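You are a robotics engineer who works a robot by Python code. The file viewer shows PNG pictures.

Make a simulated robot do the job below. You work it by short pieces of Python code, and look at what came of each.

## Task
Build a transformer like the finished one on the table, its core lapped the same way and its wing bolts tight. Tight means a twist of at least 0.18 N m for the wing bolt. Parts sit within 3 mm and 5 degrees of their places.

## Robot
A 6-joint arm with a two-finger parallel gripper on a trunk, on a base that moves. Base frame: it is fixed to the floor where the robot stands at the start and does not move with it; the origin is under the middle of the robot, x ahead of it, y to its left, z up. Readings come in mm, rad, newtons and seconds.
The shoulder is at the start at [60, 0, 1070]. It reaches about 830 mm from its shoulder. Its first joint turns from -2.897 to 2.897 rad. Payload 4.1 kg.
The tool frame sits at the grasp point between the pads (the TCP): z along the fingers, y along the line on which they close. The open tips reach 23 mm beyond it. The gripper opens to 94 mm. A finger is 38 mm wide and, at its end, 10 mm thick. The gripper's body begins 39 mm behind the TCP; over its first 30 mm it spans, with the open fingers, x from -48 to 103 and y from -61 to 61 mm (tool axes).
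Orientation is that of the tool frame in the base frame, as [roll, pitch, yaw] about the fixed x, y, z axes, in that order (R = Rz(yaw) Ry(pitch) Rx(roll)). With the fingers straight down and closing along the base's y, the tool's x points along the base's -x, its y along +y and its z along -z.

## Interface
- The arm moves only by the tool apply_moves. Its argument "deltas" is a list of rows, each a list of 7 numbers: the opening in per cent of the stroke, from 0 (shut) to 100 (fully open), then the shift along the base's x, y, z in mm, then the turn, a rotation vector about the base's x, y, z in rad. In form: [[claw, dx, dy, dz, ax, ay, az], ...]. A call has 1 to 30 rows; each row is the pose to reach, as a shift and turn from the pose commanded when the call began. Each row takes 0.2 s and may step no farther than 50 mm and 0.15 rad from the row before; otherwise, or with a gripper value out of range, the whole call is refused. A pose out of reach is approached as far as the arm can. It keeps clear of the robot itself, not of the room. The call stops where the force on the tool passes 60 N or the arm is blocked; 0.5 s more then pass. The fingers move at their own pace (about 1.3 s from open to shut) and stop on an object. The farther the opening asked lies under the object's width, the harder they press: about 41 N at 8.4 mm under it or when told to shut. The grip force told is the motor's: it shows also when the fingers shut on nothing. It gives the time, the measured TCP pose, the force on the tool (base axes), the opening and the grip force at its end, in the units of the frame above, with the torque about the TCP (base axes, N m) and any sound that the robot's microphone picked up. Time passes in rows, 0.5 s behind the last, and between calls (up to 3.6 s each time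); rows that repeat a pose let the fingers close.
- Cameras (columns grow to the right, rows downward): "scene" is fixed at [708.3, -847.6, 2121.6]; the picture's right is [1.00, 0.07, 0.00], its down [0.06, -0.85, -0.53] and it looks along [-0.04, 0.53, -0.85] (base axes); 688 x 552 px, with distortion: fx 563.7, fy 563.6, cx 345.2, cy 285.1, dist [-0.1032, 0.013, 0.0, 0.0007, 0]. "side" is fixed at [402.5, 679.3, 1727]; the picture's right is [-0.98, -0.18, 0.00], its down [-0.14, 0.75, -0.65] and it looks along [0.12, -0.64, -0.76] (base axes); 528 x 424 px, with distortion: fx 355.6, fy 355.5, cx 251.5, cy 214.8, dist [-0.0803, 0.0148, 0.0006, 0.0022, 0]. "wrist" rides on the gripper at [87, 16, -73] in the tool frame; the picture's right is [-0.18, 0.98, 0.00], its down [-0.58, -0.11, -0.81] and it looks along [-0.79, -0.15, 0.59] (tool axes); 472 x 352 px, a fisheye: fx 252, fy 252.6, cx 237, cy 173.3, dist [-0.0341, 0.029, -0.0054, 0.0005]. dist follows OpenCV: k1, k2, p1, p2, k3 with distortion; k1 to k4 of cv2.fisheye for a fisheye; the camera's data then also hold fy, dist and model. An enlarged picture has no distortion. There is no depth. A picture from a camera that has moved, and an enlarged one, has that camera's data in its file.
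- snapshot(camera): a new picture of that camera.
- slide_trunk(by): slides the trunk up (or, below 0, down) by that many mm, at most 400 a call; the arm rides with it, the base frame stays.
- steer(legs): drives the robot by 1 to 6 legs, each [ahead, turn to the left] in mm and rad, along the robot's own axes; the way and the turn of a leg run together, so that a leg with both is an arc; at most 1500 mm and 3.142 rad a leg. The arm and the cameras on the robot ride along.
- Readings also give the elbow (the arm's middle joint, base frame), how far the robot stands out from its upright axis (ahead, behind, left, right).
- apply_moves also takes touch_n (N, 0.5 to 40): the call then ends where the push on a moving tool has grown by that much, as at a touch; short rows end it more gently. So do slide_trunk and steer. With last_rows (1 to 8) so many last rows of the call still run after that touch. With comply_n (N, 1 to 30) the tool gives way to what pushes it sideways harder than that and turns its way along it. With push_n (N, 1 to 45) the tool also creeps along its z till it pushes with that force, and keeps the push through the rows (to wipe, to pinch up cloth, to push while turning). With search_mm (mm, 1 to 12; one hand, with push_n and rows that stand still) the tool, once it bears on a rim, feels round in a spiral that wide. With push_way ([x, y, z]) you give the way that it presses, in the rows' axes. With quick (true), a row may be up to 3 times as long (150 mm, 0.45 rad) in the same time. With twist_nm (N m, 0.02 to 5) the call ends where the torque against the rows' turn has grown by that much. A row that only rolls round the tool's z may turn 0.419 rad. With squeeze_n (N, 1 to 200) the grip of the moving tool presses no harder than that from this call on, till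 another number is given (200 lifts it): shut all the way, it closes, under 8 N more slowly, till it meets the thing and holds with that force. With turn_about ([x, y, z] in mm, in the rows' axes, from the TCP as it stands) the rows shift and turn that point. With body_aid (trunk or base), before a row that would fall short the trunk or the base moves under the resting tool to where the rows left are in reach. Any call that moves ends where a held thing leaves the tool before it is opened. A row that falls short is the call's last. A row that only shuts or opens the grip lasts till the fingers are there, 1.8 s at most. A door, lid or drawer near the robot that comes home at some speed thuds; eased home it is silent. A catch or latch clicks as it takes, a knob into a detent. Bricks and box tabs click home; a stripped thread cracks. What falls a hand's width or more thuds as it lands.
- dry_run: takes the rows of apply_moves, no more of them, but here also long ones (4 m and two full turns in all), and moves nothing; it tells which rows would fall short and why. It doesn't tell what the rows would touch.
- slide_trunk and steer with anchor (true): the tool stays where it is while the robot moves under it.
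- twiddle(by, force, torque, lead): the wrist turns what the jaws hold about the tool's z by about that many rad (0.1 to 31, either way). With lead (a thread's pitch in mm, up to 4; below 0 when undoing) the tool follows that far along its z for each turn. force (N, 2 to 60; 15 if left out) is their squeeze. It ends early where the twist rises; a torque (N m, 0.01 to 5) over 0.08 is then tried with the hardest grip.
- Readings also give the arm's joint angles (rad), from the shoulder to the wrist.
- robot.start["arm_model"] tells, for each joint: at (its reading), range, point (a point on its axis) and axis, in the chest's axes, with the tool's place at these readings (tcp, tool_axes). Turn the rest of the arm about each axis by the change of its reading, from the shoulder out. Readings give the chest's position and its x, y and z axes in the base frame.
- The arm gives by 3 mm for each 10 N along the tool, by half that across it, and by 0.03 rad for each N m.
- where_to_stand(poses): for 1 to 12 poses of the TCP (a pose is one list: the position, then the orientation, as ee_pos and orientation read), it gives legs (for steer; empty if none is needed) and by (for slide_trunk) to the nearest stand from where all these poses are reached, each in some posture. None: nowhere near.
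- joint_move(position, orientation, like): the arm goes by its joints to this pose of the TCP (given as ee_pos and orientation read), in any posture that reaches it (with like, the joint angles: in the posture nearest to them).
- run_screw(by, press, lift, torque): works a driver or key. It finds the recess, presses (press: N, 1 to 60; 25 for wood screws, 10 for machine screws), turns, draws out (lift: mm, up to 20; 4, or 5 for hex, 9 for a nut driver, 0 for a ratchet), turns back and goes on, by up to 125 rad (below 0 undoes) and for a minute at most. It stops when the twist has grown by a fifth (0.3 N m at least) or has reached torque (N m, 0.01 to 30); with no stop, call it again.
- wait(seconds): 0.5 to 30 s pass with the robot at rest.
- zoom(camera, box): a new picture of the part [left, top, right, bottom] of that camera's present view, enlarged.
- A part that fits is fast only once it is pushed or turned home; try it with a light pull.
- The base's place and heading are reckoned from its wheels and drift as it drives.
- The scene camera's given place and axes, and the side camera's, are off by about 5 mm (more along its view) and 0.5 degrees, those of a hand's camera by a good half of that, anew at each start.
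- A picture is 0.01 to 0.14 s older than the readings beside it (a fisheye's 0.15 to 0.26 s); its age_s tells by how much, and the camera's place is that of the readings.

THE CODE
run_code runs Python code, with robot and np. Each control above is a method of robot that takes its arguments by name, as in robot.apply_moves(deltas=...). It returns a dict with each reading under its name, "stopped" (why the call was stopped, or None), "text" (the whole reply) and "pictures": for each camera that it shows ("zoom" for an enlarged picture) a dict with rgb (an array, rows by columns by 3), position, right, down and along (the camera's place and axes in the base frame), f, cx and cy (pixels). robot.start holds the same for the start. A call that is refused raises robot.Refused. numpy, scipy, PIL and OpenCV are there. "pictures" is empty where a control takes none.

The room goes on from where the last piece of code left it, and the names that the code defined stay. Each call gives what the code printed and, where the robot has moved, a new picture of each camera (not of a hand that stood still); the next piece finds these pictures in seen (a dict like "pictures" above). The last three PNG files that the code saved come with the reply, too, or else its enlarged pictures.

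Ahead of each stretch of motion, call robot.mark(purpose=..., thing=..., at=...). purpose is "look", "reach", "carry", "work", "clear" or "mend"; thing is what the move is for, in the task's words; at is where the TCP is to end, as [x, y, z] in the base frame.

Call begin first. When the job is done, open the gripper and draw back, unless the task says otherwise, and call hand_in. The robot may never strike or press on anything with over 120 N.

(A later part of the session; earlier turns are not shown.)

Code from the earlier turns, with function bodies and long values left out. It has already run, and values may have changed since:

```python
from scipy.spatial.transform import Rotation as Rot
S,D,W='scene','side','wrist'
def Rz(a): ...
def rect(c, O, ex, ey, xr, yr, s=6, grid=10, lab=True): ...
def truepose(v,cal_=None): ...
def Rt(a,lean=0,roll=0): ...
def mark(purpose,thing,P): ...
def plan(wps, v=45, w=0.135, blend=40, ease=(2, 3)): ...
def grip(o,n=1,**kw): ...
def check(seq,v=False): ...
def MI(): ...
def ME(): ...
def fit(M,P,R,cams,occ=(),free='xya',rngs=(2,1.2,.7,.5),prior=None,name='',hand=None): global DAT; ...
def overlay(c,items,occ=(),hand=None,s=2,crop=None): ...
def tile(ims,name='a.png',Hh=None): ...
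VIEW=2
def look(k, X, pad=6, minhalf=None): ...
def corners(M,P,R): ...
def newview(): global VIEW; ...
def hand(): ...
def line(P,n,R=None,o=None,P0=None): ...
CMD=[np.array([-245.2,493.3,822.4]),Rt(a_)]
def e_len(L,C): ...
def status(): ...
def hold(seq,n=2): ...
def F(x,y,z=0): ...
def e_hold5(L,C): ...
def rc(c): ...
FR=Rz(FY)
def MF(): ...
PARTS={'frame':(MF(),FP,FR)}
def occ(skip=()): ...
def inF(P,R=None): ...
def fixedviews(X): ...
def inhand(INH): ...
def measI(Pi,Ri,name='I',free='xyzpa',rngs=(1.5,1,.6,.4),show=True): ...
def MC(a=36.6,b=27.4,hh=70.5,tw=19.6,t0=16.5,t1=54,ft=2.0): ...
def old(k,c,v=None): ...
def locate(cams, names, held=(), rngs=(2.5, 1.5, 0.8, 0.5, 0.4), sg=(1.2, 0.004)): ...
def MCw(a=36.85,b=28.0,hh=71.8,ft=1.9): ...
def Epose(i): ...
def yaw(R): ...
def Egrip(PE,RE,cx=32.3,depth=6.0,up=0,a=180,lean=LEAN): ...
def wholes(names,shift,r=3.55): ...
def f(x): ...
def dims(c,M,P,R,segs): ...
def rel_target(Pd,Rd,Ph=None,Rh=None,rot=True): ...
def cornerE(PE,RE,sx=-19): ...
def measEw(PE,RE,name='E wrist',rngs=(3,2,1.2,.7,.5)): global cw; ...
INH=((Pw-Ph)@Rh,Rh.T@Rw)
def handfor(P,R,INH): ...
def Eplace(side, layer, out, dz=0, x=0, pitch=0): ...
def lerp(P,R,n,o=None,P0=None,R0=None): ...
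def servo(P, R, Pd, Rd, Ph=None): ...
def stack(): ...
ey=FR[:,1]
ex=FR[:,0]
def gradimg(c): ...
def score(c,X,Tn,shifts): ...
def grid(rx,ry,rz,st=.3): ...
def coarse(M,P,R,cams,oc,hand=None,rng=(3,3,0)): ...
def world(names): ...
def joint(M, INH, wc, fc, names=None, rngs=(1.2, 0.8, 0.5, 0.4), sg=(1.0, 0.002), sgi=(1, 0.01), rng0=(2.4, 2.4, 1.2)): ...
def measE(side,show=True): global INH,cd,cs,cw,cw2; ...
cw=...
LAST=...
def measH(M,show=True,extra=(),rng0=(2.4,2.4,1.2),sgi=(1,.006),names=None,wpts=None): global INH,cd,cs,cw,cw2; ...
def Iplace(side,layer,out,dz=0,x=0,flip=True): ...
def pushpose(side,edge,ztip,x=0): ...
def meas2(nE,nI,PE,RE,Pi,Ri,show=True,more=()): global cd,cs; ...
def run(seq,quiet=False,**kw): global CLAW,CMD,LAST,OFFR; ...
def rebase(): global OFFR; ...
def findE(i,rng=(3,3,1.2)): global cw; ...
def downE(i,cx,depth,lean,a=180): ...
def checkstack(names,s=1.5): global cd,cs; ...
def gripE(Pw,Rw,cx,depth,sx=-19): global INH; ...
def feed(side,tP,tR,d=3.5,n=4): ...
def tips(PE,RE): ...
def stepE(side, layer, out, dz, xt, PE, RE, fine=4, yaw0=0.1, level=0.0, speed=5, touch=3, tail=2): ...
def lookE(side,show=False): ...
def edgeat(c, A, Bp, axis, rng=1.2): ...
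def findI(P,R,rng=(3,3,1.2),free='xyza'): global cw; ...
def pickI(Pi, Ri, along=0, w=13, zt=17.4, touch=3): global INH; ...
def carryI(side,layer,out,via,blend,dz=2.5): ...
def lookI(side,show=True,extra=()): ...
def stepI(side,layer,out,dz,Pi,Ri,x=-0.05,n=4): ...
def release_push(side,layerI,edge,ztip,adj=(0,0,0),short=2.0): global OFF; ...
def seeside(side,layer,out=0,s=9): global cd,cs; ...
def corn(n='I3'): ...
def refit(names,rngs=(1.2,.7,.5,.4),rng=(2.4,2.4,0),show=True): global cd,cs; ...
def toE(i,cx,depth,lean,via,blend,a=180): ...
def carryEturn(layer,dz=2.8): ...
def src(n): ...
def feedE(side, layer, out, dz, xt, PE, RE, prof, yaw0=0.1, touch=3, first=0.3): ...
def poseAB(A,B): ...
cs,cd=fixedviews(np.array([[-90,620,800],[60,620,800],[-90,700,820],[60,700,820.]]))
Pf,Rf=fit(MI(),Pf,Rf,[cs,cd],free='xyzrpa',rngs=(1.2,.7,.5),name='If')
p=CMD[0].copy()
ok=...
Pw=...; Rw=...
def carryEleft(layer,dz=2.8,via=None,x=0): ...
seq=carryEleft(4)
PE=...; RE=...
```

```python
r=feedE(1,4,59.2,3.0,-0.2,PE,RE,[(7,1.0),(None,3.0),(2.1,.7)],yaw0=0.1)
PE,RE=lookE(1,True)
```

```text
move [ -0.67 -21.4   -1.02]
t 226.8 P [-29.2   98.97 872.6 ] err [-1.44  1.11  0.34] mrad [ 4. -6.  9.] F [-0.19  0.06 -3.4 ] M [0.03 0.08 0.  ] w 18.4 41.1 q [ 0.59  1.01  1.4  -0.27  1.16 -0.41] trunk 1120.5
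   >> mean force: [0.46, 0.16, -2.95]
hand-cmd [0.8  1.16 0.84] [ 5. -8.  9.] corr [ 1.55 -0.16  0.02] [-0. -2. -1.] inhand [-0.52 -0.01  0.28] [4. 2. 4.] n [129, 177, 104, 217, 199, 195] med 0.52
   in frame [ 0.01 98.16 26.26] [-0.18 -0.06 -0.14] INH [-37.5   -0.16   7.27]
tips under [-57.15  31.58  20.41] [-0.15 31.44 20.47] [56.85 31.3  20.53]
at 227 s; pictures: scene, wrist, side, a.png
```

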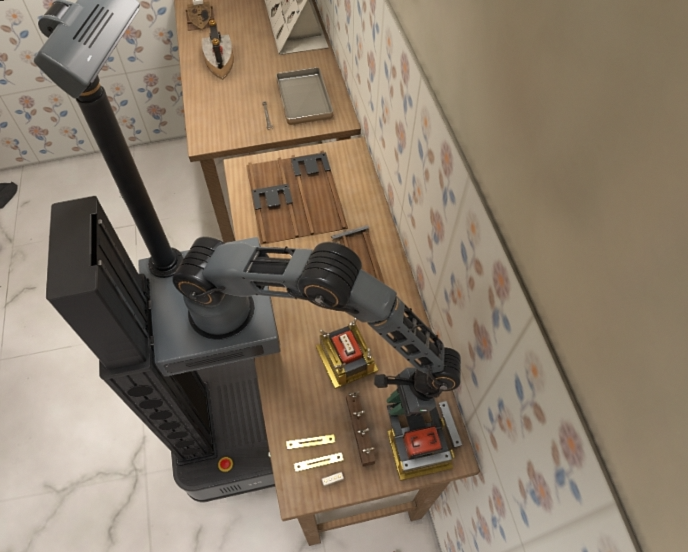

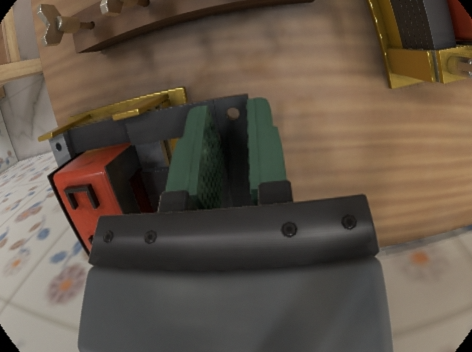

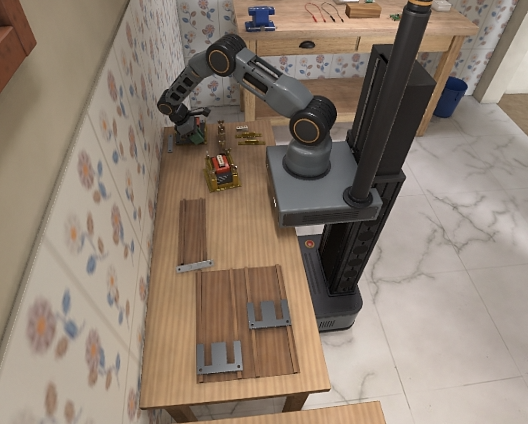

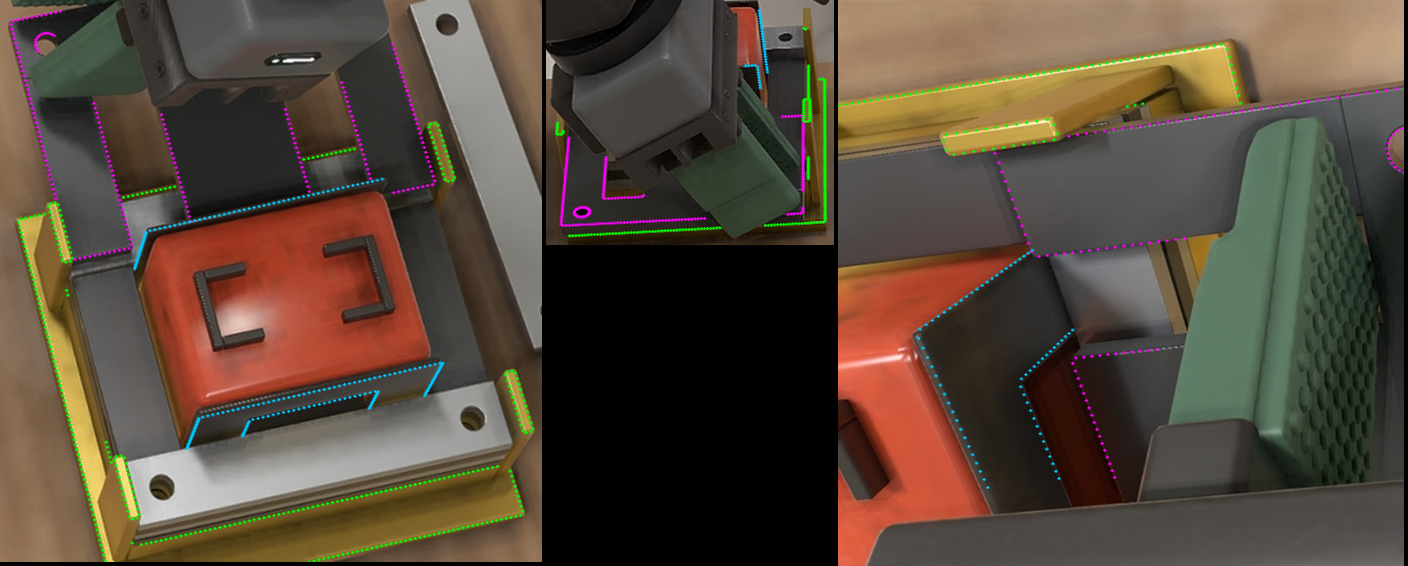

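```python
r=feedE(1,4,16.8,2.0,-0.35,PE,RE,[(5.6,.8),(None,2.6),(2.1,.7)],yaw0=0.0,touch=4)
PE,RE=lookE(1,True)
```

```text
move [ -0.36 -43.13  -0.14]
t 232.6 P [-29.04  55.04 872.5 ] err [-0.3   0.3   0.38] mrad [ 3. -6.  7.] F [ 1.2   0.18 -2.8 ] M [0.09 0.09 0.  ] w 18.4 40.8 q [ 0.65  1.07  1.27 -0.29  1.22 -0.47] trunk 1120.5
   >> mean force: [1.04, 0.65, -2.81]
hand-cmd [0.59 1.04 1.13] [ 4. -7.  7.] corr [1.28 0.33 0.93] [-0. -1.  0.] inhand [-0.14  0.13  0.27] [ 2. -2. -2.] n [95, 164, 65, 93, 143, 186] med 0.53
   in frame [-0.57 55.02 26.38] [-0.26 -0.14  0.06] INH [-37.51  -0.04   7.27]
tips under [-57.49 -11.76  20.55] [ -0.49 -11.71  20.69] [ 56.51 -11.65  20.83]
at 233 s; pictures: scene, wrist, side, a.png
```

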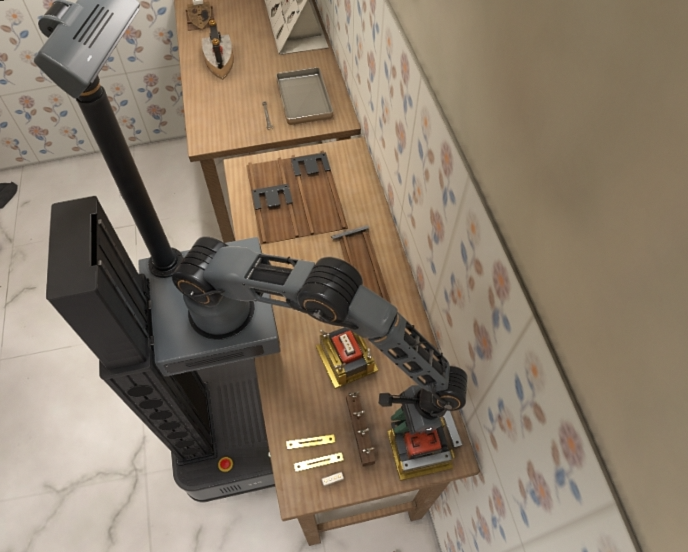

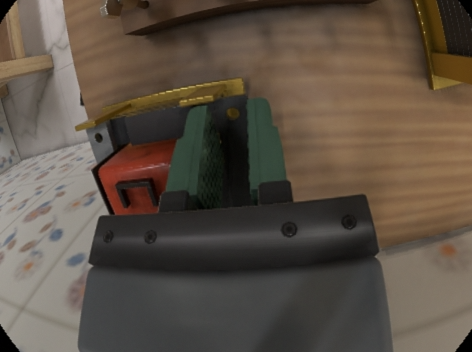

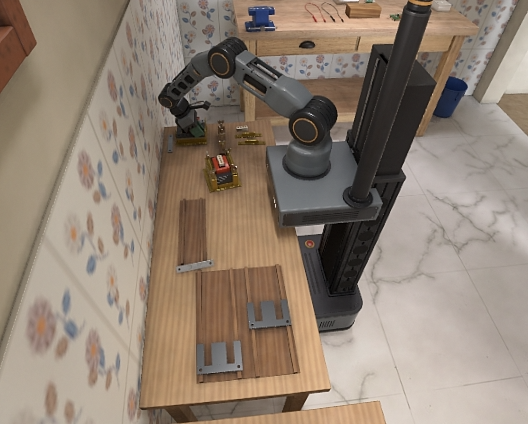

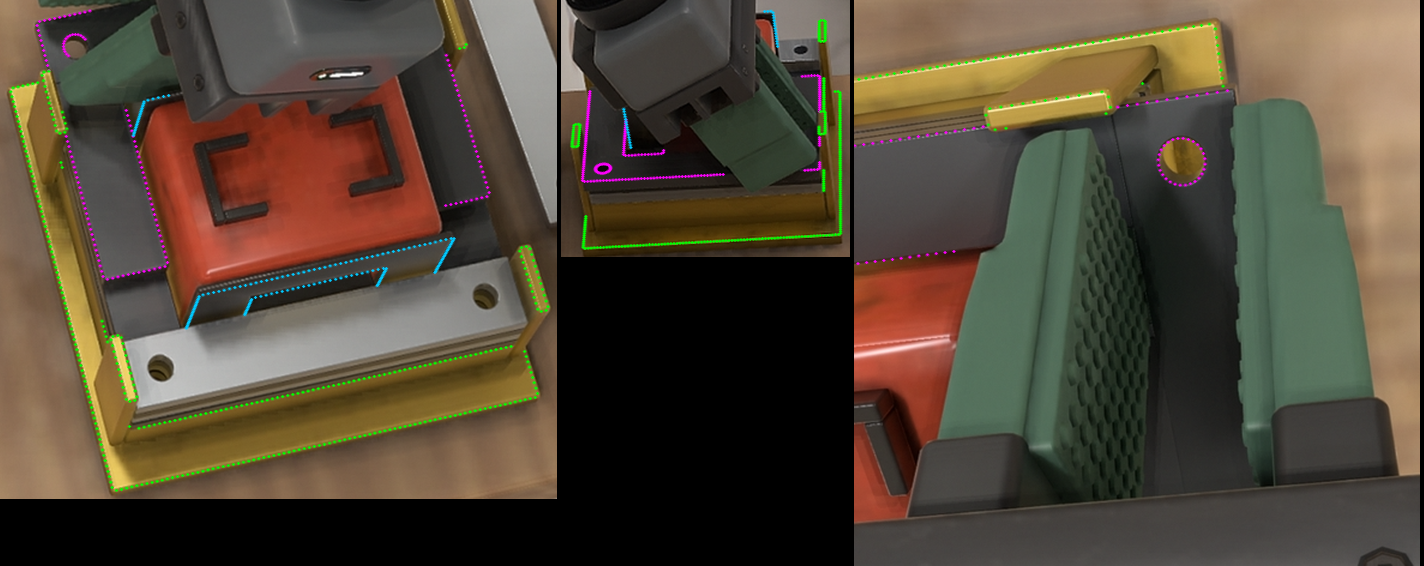

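```python
mark('clear','E sheet',CMD[0]+[0,0,55])
run(line(CMD[0]+ex*.4+[0,0,-1.8],2),quiet=True); grip(23.5,quiet=True)
PARTS['E4']=(ME(),F(-.3,55.0,24.1),FR.copy())
Pf=np.array([-15.54,656.86,811.5]); yf=7.92; Rf=Rot.from_euler('xyz',[-40.7,0,yf],degrees=True).as_matrix()
def gIf(Pf,along=-61): c=Pf-3*Rf[:,2]+Rz(yf)@[along,0,0]; return np.r_[c[:2],Pf[2]-10.2+23]
gP=gIf(Pf); gR=Rt(180+yf); pre=gP+[0,0,21]
p=CMD[0].copy()
seq=hold(plan([(p+[0,1,22],None,23.5),(p+[-2,8,75],None,26),([-45,260,955],Rt(183,14),30),(pre+[0,-25,75],gR,30),(pre,None,None)],blend=[8,25,70,45],ease=(3,3)))
if check(seq):
    run(seq[:5],quiet=True); mark('reach','I sheet',gP); run(seq[5:]); newview()
    Pi,Ri=findI(Pf,Rf)
    tile([overlay(cw,[(MI(),Pi,Ri)],hand=hand(),s=1)],'b.png')
    refit(['E4'],rng=(1.2,1.2,0)); print(hand()[0],pre)
```

```text
rows 21 wrist dist 361..567 ik err 0.0 margins [2.2  1.   0.37 2.57 0.72 2.46] max dq [0.12 0.12 0.18 0.04 0.1  0.11] end [-0.67  0.78  0.    1.96 -0.    0.41  0.54]
t 239.0 P [-77.58 646.54 846.9 ] err [-1.89  0.02  1.6 ] mrad [ 1. -1.  9.] F [0.03 0.1  0.6 ] M [-0.02 -0.05 -0.04] w 29.4 0.0 q [-0.67  0.77  1.96 -0.    0.41  0.54] trunk 1120.5
   >> mean force: [-0.02, 0.23, 0.03]
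I wrist P [-16.23 656.68 809.46] rpy [-40.7    0.     7.94] n [139] med 0.12
E4 P [  2.1   55.29 847.25] rpy [ 0.    0.   -0.73] n [318, 359] med 0.87
   in frame [-0.27 54.75 24.1 ] [0.  0.  0.1]
[-76.86 647.64 846.6 ] [-75.69 646.52 845.3 ]
at 239 s; pictures: scene, wrist, side, b.png, a.png
```

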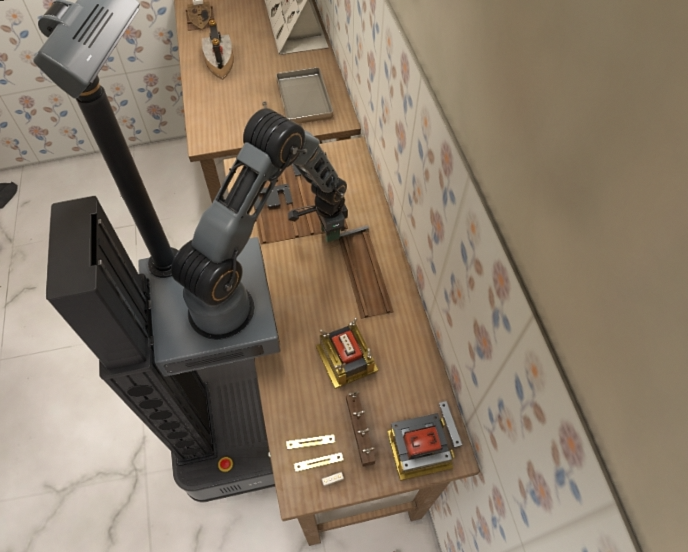

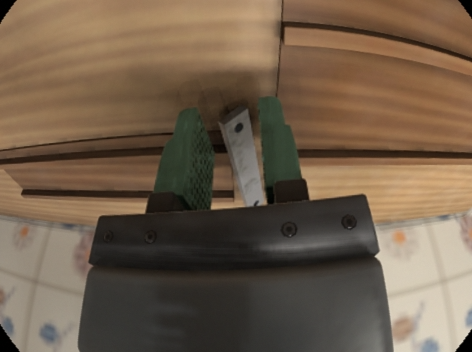

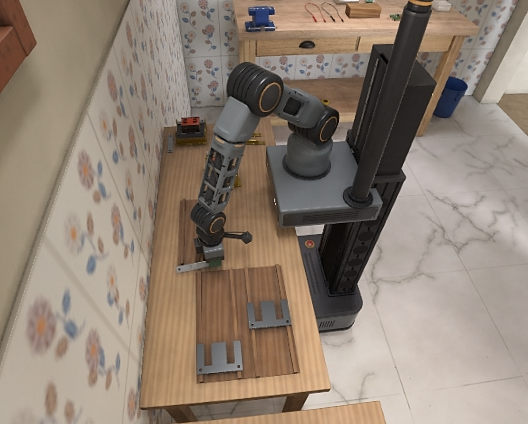

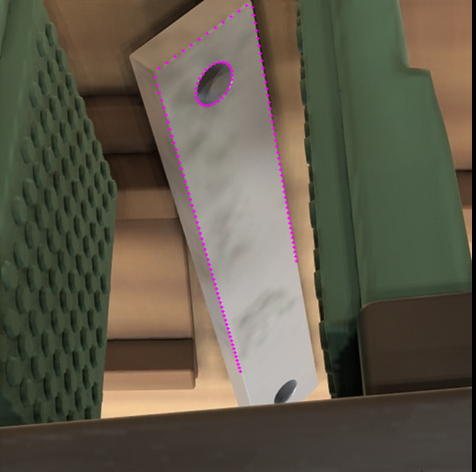

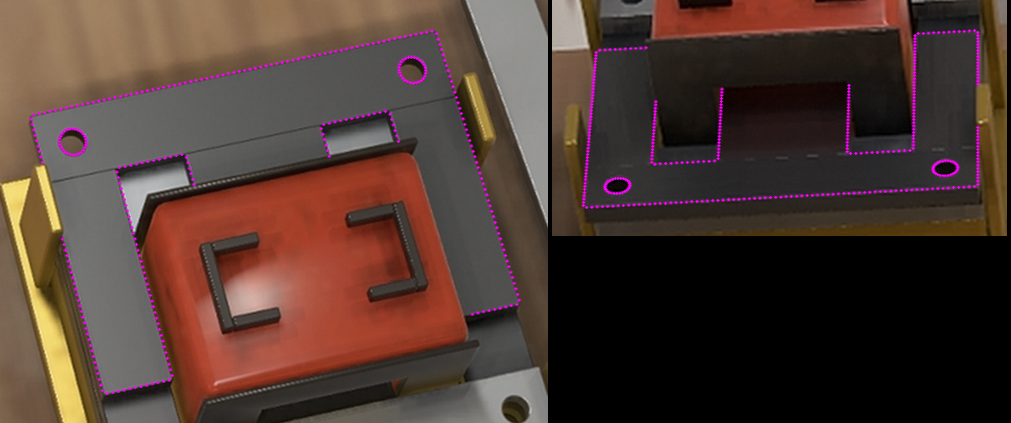

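```python
Ph,Rh=truepose(VIEW); Pa=np.r_[(Pi[:2]+Pf[:2])/2,810.8]
g=CMD[0]+gIf(Pa)-Ph; R=Rz(((180+yf-yaw(Rh))+180)%360-180)@CMD[1]; print(g-CMD[0])
m=g+[0,0,14]
r=run(lerp(m,R,2,o=26.5)+lerp(g+[0,0,2],R,3,P0=m,R0=R,o=26.5)+lerp(g,R,2,P0=g+[0,0,2],R0=R,o=26.5),touch_n=3)
if not r['stopped']:
    grip(0); newview()
    Pi,Ri=findI(Pf,Rf,free='xyzra')
    tile([overlay(cw,[(MI(),Pi,Ri)],hand=hand(),s=1),look(S,corners(MI(),Pf,Rf))['rgb'],look(D,corners(MI(),Pf,Rf))['rgb']],'b.png')
```

```text
[  0.83  -1.21 -23.  ]
t 240.7 P [-74.74 646.66 823.5 ] err [0.12 1.35 1.2 ] mrad [-0. -1.  8.] F [ 0.29  0.65 -0.2 ] M [-0.02 -0.02  0.04] w 26.4 0.1 q [-0.67  0.84  1.94 -0.    0.36  0.54] trunk 1120.5
t 241.7 P [-74.89 646.5  823.1 ] err [-0.03  1.19  0.8 ] mrad [-1.  1.  8.] F [ 0.29 -0.81 -0.5 ] M [-0.01 -0.01  0.  ] w 5.6 41.3 q [-0.67  0.84  1.94 -0.    0.36  0.54] trunk 1120.5
   >> mean force: [0.19, 0.15, 0.18]
Traceback (most recent call last):
  File "code108", line 7, in <module>
    Pi,Ri=findI(Pf,Rf,free='xyzra')
          ~~~~~^^^^^^^^^^^^^^^^^^^^
  File "code70", line 11, in findI
    cw=look(W,corners(MI(),P,R)); P=coarse(MI(),P,R,[cw],[],hand(),rng=rng); return fit(MI(),P,R,[cw],free=free,rngs=(1,.6,.4),hand=hand(),name='I wrist')
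                                                                                    ~~~^^^^^^^^^^^^^^^^^^^^^^^^^^^^^^^^^^^^^^^^^^^^^^^^^^^^^^^^^^^^^^^^^^^
  File "code25", line 62, in fit
    s=least_squares(f,np.zeros(len(ix)),loss='cauchy',f_scale=max(1,rng*1.5)); P,R=ap(s.x,P,R)
  File "code25", line 61, in f
    return np.concatenate(r)
           ~~~~~~~~~~~~~~^^^
ValueError: need at least one array to concatenate
at 242 s; pictures: scene, wrist, side, 634_zoom.png
```

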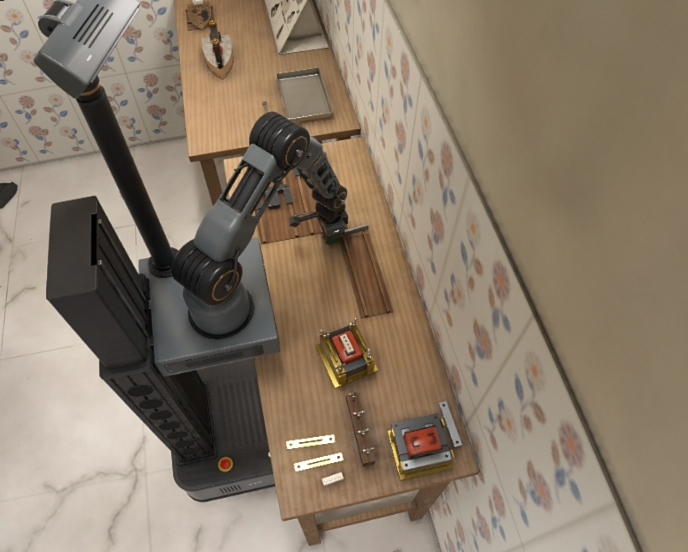

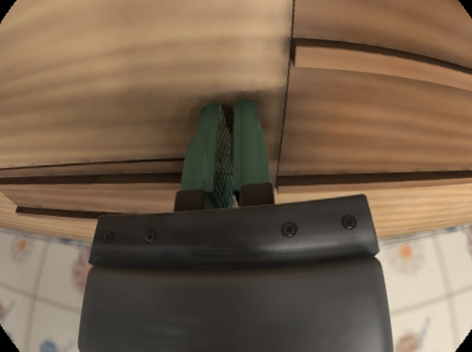

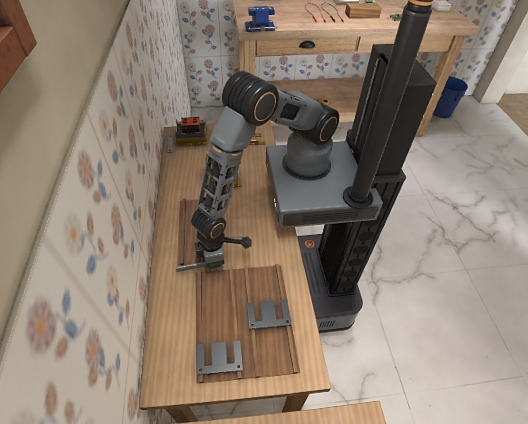

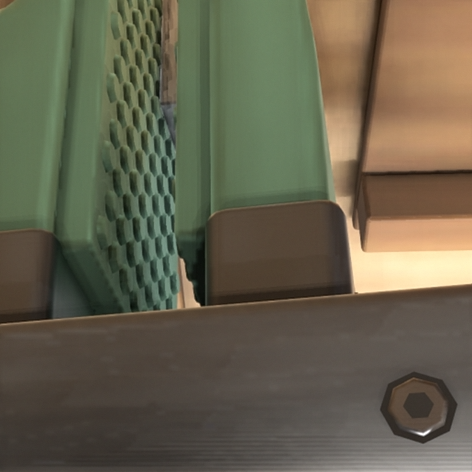

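```python
Ph,Rh=truepose(VIEW); print(Ph,yaw(Rh))
Rv=Rot.from_euler('xyz',[-90,0,yf],degrees=True).as_matrix(); Pv=Ph+Rz(yf)@[60,3,0]; Pv[2]=810.5
cs,cd=fixedviews(np.array([[-100,620,800],[60,620,800],[-100,690,830],[60,690,830.]]))
Pv=coarse(MI(),Pv,Rv,[cs,cd],[],hand(),rng=(4,4,4))
Pv,Rv=fit(MI(),Pv,Rv,[cs,cd],free='xyzpa',rngs=(2,1.2,.7,.5),hand=hand(),name='If')
print('in hand',(Pv-Ph)@Rh)
tile([overlay(cs,[(MI(),Pv,Rv)],hand=hand(),s=1),overlay(cd,[(MI(),Pv,Rv)],hand=hand(),s=1.3)])
```

```text
[-75.35 645.99 823.06] -172.11244983023388
If P [-15.35 658.29 810.28] rpy [-90.01  -0.06   7.56] n [46, 157] med 0.21
in hand [-61.12   3.95  12.74]
at 242 s; pictures: a.png
```

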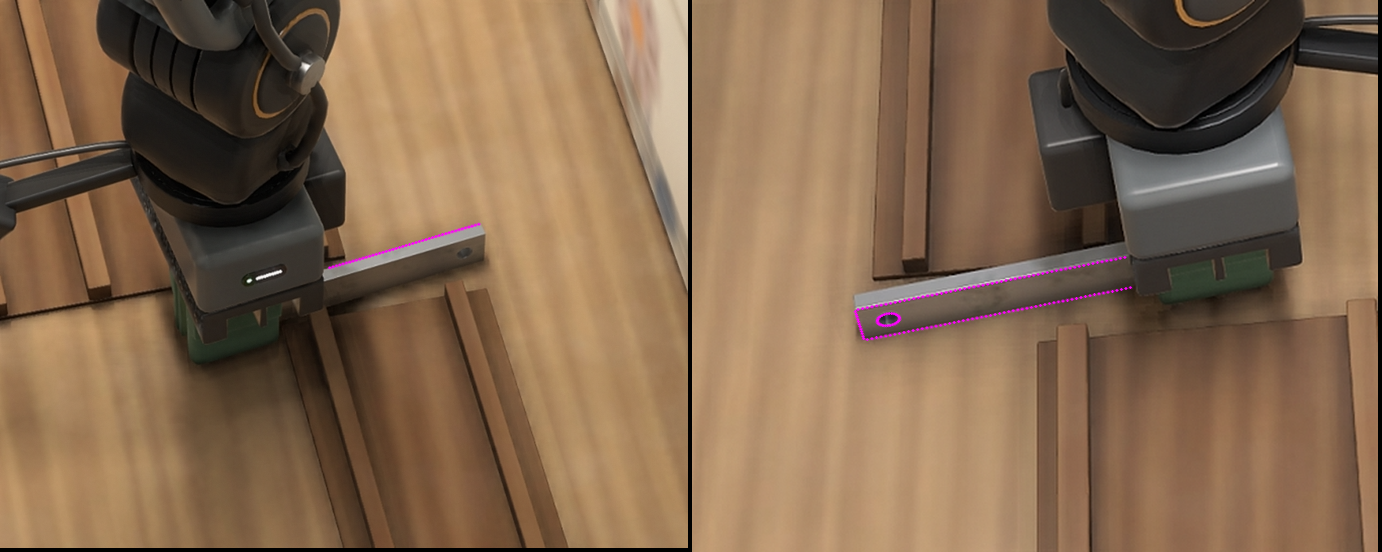

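```python
Rx=lambda d: Rot.from_euler('x',d,degrees=True).as_matrix()
R=Rx(35)@Rt(180); g=np.array([-69.0,601.8,832.5]); p=CMD[0].copy()
seq=plan([(p+[0,0,20],None,None),(g+[0,4,14],R,None),(g+[0,0,3],None,None)],v=20,blend=[10,6],ease=(1,2))
mark('mend','I sheet',g)
if check(seq):
    run(seq,quiet=True); r=run(line(g+[0,0,-1],4),touch_n=2); newview()
    tile([look(S,np.array([[-100,580,800],[60,580,800],[-100,650,830],[60,650,830.]]))['rgb'],look(D,np.array([[-100,580,800],[60,580,800],[-100,650,830],[60,650,830.]]))['rgb']],'b.png')
```

```text
rows 8 wrist dist 371..426 ik err 0.0 margins [2.2  1.24 0.41 1.21 1.43 1.73] max dq [0.07 0.05 0.05 0.45 0.11 0.47] end [-0.32  0.82  0.    2.15  1.65  0.58 -1.28]
t 244.9 P [-68.78 601.91 832.2 ] err [0.22 0.11 0.7 ] mrad [ 1. -5.  4.] F [-1.11  0.84  0.  ] M [-0.01  0.01  0.03] w 5.6 40.7 q [-0.32  0.83  2.15  1.67  0.58 -1.3 ] trunk 1120.5
at 245 s; pictures: scene, wrist, side, b.png
```

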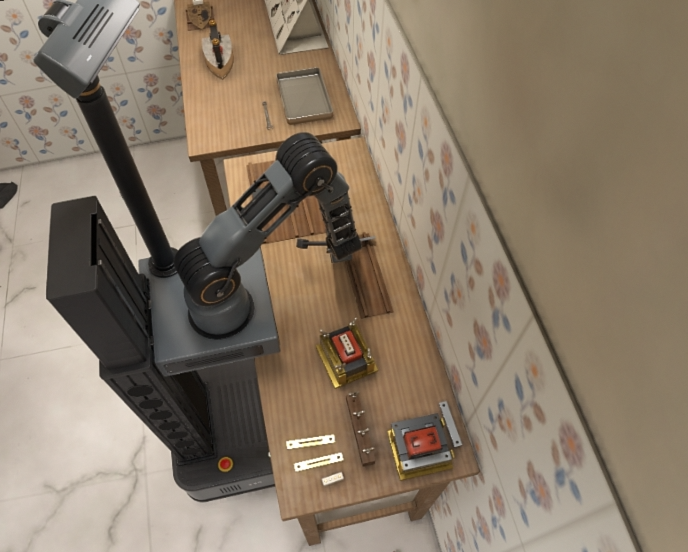

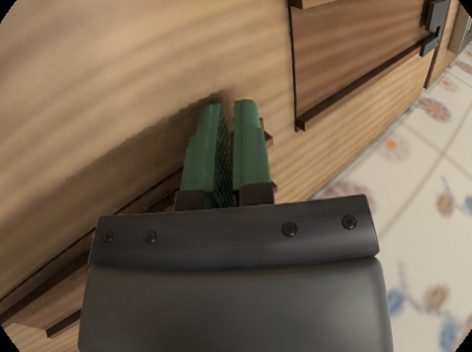

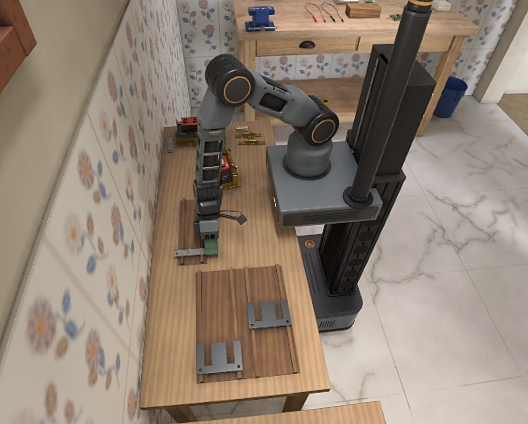

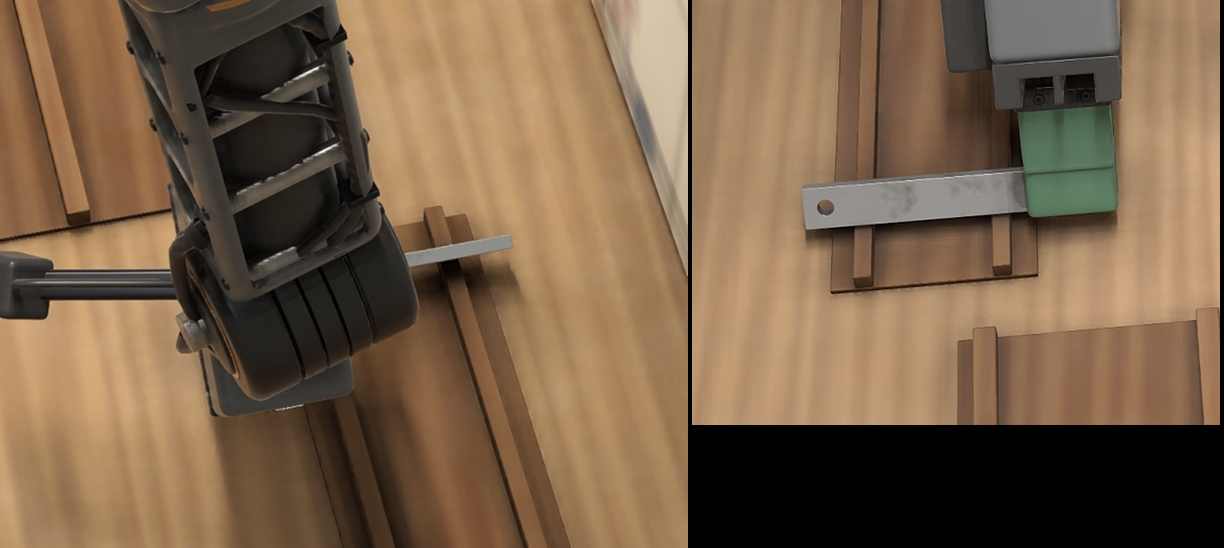

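```python
p=CMD[0].copy(); u=np.array([0,-.707,.707])
Pe=np.array([-8,602.5,818.8]); pre=Pe+[0,0,17.4+14]
grip(13,quiet=True)
seq=[(p+u*d,CMD[1],o) for d,o in [(3,14),(7,16),(12,19),(17,22),(22,26)]]
run(seq,quiet=True)
mark('reach','I sheet',Pe+[0,0,17.4])
seq=hold(plan([(p+u*30+[10,0,4],Rx(28)@Rt(180),30),(pre+[-6,-2,6],Rx(4)@Rt(180),32),(pre,Rt(180),32)],v=22,blend=[6,5],ease=(1,2)))
run(seq); newview()
X=np.array([[-100,580,800],[60,580,800],[-100,650,830],[60,650,830.]])
cs,cd=fixedviews(X); cw=look(W,corners(MI(),Pe,Rz(180)))
tile([cs['rgb'],cd['rgb'],cw['rgb']],'b.png')
```

```text
t 249.1 P [ -8.89 603.34 852.  ] err [-0.89  0.84  1.8 ] mrad [-1. -5.  5.] F [0.21 0.36 0.3 ] M [ 0.01  0.02 -0.02] w 31.6 0.0 q [-0.49  0.81  1.84 -0.01  0.48  0.51] trunk 1120.5
   >> mean force: [0.31, 0.04, -0.09]
at 249 s; pictures: scene, wrist, side, b.png
```

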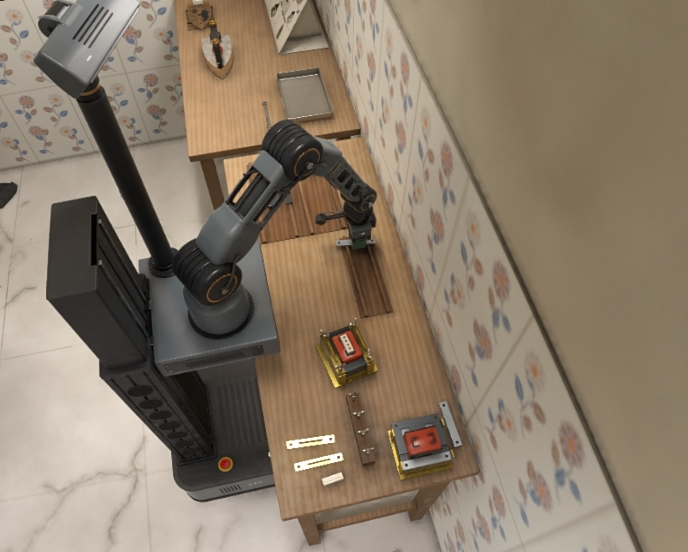

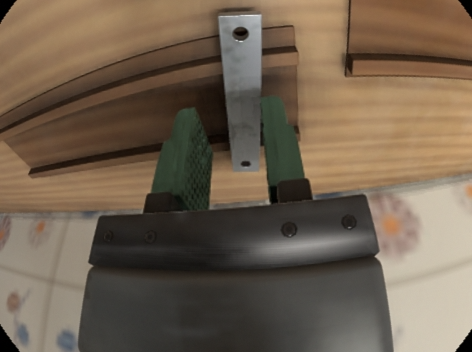

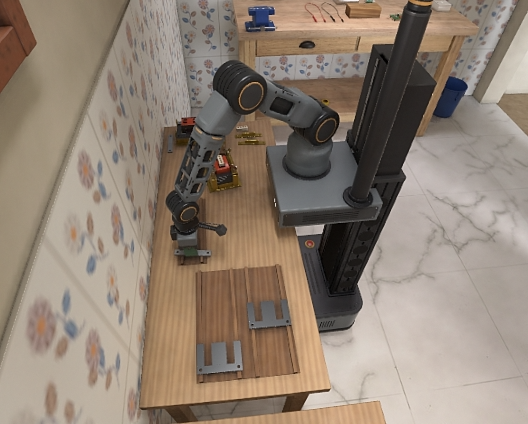

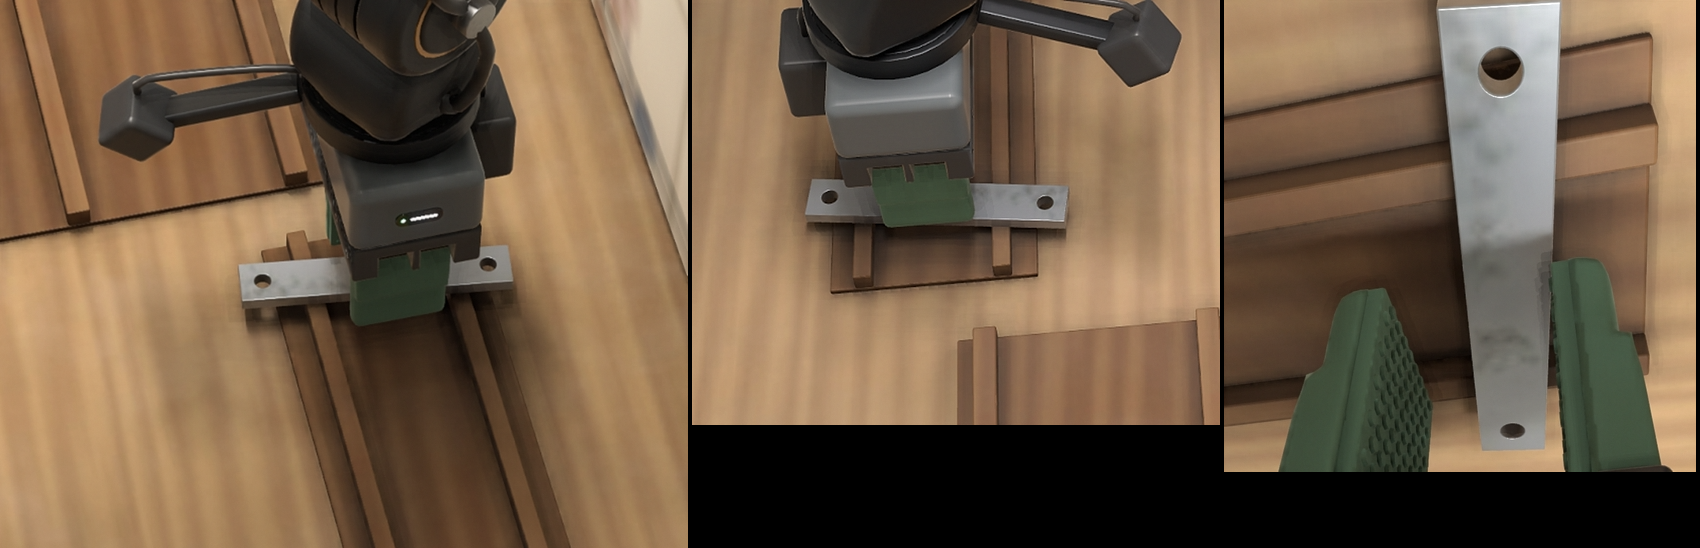

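```python
best=None
for a in (-7,-5,-3):
    P=coarse(MI(),np.array([-8,608,818.8]),Rz(180+a),[cs,cd],[],hand(),rng=(4,5,0))
    P,R=fit(MI(),P,Rz(180+a),[cs,cd],free='xya',rngs=(2,1.2,.7,.5),hand=hand(),name='If')
Pi,Ri=findI(P,R)
tile([overlay(cs,[(MI(),P,R)],hand=hand(),s=1),overlay(cw,[(MI(),Pi,Ri)],hand=hand(),s=1)],'b.png'); print(hand()[0])
```

```text
If P [ -9.16 610.37 818.8 ] rpy [  0.     0.   172.54] n [154, 162] med 0.52
If P [ -9.03 611.55 818.8 ] rpy [  0.     0.   174.15] n [113, 128] med 0.86
If P [ -8.9  613.45 818.8 ] rpy [  0.     0.   176.39] n [112, 139] med 1.01
I wrist P [-10.52 611.84 818.86] rpy [  0.     0.   176.24] n [83] med 0.69
[ -8.8  602.76 851.55]
at 249 s; pictures: b.png
```

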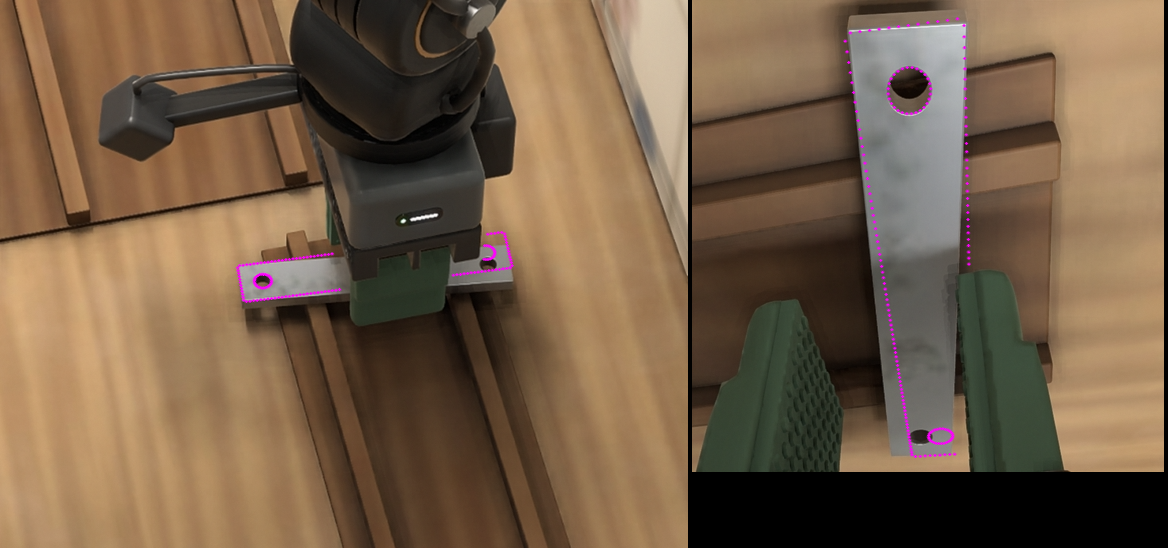

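```python
Pi,Ri=findI(np.array([-9.16,610.37,818.8]),Rz(172.54))
tile([overlay(cw,[(MI(),Pi,Ri)],hand=hand(),s=1)],'b.png')
```

```text
I wrist P [-10.71 608.77 818.78] rpy [  0.    0.  172.6] n [207] med 0.57
at 249 s; pictures: b.png
```

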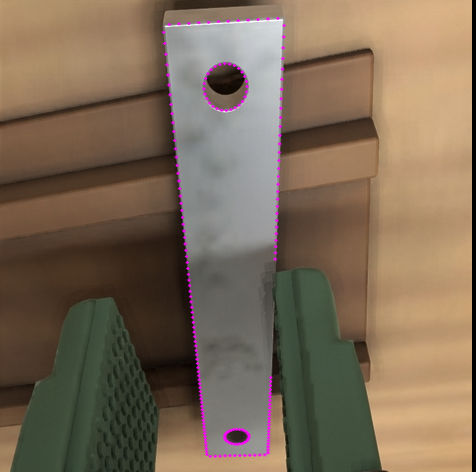

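```python
pickI(Pi,Ri)
p=CMD[0].copy()
seq=carryI(1,5,21.0,[(p+[0,0,25],None,None),([-5,540,935],Rt(176),None),([5,260,945],Rt(179),None)],[12,50,60])
print(LAST['width'])
if LAST['width']>15 and check(seq):
    mark('carry','I sheet',seq[-1][0]); run(seq); newview(); Pi,Ri=lookI(1)
```

```text
t 251.5 P [ -9.06 609.32 836.1 ] err [0.85 0.8  1.27] mrad [-4. -2.  8.] F [-0.56 -0.15 -0.3 ] M [-0.02  0.03  0.  ] w 18.3 24.7 q [-0.51  0.85  1.82 -0.01  0.47  0.65] trunk 1120.5
   >> mean force: [0.12, 0.2, -0.19]
18.3
rows 24 wrist dist 396..522 ik err 0.0 margins [2.16 1.14 0.5  2.86 1.22 2.33] max dq [0.11 0.1  0.11 0.01 0.05 0.12] end [ 0.7   0.92  0.    1.51  0.    0.71 -0.68]
t 256.4 P [  2.12  60.4  873.7 ] err [-0.21  0.57  0.65] mrad [-2. -2.  9.] F [ 0.08  0.29 -1.8 ] M [-0.01  0.01  0.  ] w 18.3 24.0 q [ 0.7   0.91  1.52 -0.    0.71 -0.68] trunk 1120.5
   >> mean force: [0.3, 0.23, -0.73]
hand-cmd [0.68 1.09 0.57] [-2. -2.  9.] corr [ 1.03  0.62 -0.3 ] [ 0. -0. -0.] inhand [ 0.14  0.05 -0.38] [ 2.  0. -1.] n [120, 127, 95, 213, 88, 173] med 0.46
   in frame [ 1.05 60.43 32.55] [   0.2     0.08 -179.44] INH [-0.46  0.06 17.92]
at 256 s; pictures: scene, wrist, side, a.png
```

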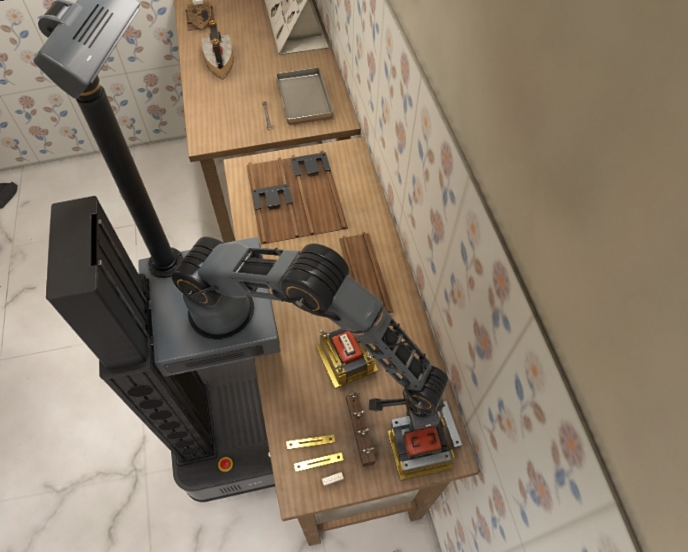

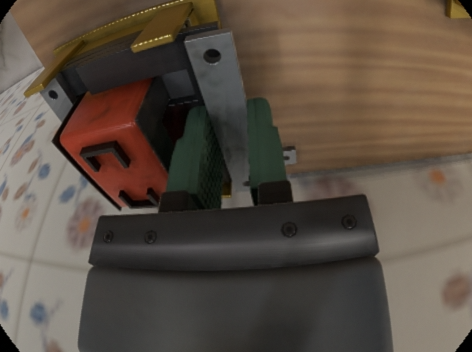

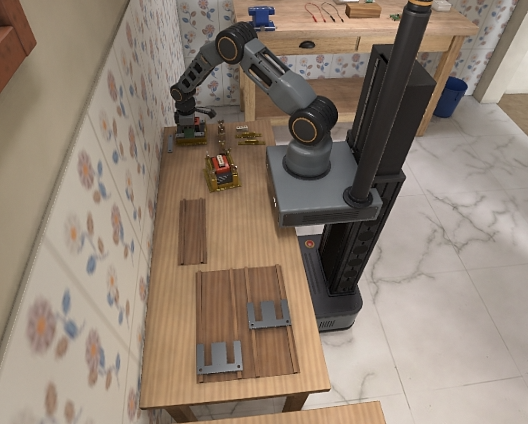

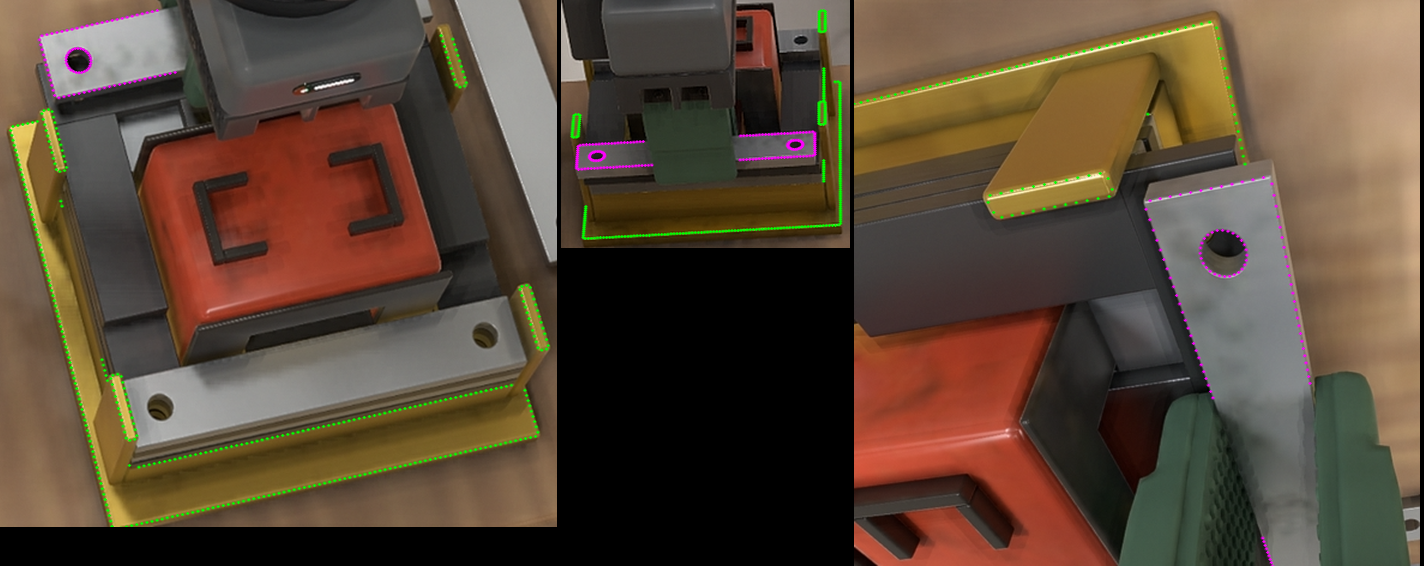

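```python
r=stepI(1,5,16.5,0.8,Pi,Ri,x=-0.12,n=5); Pi,Ri=lookI(1)
```

```text
move [-1.17 -5.63 -1.75]
t 258.2 P [  0.63  54.8  871.2 ] err [-0.46  0.57 -0.1 ] mrad [-2. -2.  9.] F [-0.   -0.73 -1.4 ] M [ 0.02 -0.02  0.01] w 18.3 24.1 q [ 0.71  0.92  1.51 -0.    0.71 -0.68] trunk 1120.5
   >> mean force: [-0.08, -0.16, -1.32]
hand-cmd [1.21 0.71 0.74] [-4. -2. 11.] corr [0.79 0.06 0.27] [-2. -1.  1.] inhand [-0.12  0.01  0.25] [2. 2. 1.] n [123, 170, 98, 255, 88, 172] med 0.59
   in frame [ 0.26 54.41 31.01] [   0.39   -0.01 -179.94] INH [-0.28  0.07 17.87]
at 258 s; pictures: scene, wrist, side, a.png
```

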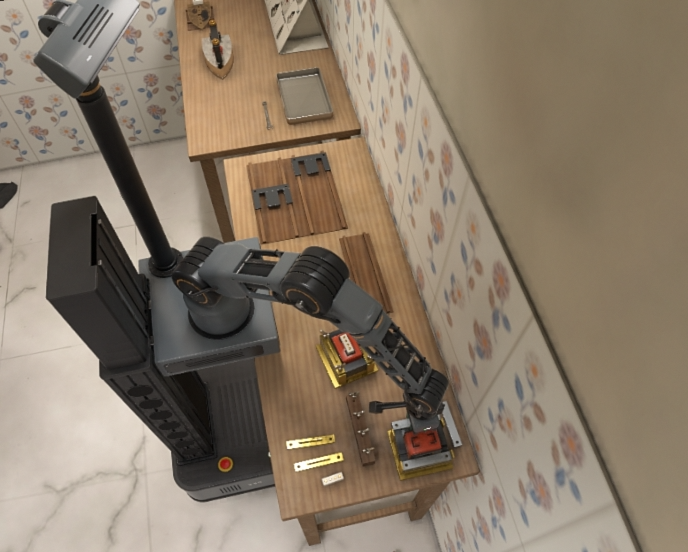

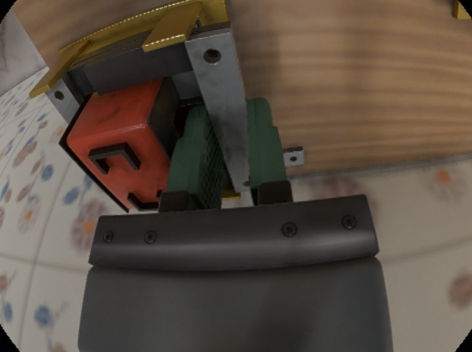

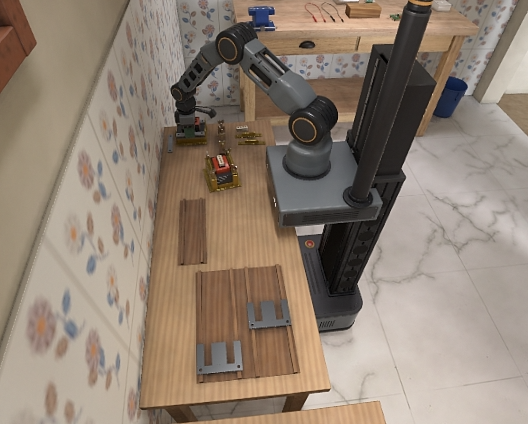

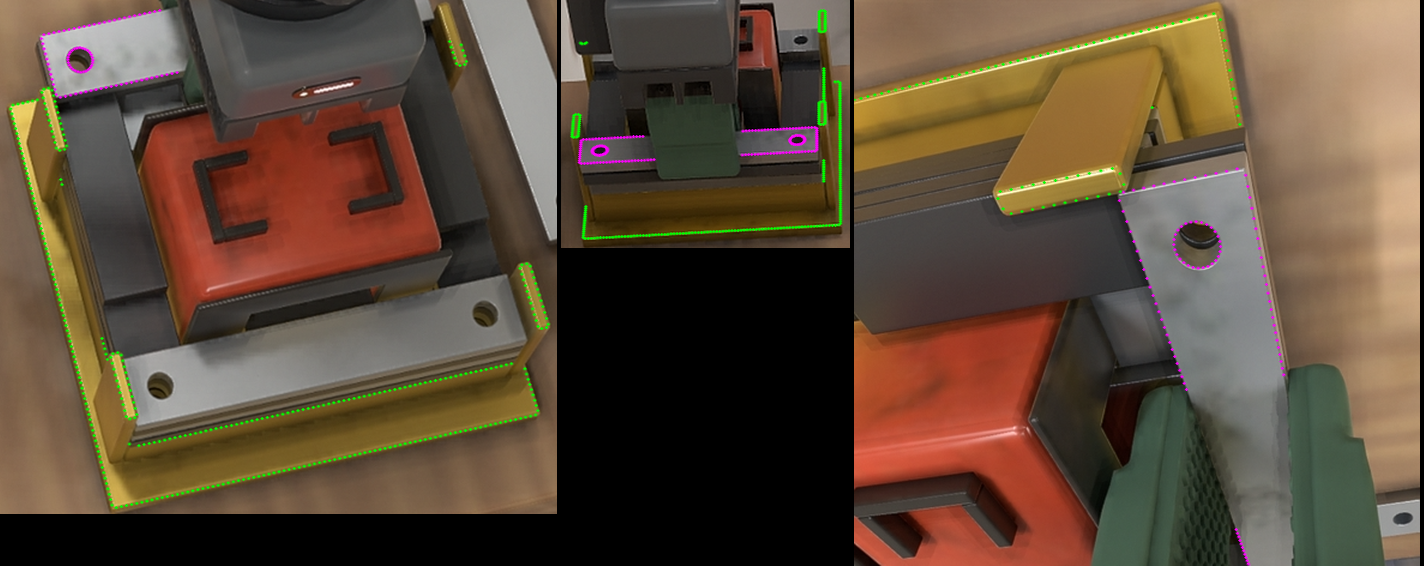

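```python
mark('clear','I sheet',CMD[0]+[0,0,11])
r=release_push(1,5,64.2,18.0,adj=(-.35,0,-.5))
res=seeside(1,5,out=2.5)
```

```text
t 263.8 P [  1.17  60.36 864.1 ] err [-0.06  0.84  0.68] mrad [-2. -2.  9.] F [0.3  0.33 0.8 ] M [ 0.02 -0.04  0.03] w 0.0 31.8 q [ 0.7   0.93  1.52  0.    0.69 -0.68] trunk 1120.5
   >> mean force: [-0.1, 0.65, 0.97]
scene [-48.11  41.43  30.  ]; side [-48.14  41.66  30.  ]; side [47.13 41.17 30.  ];
at 264 s; pictures: scene, wrist, side, b.png
```

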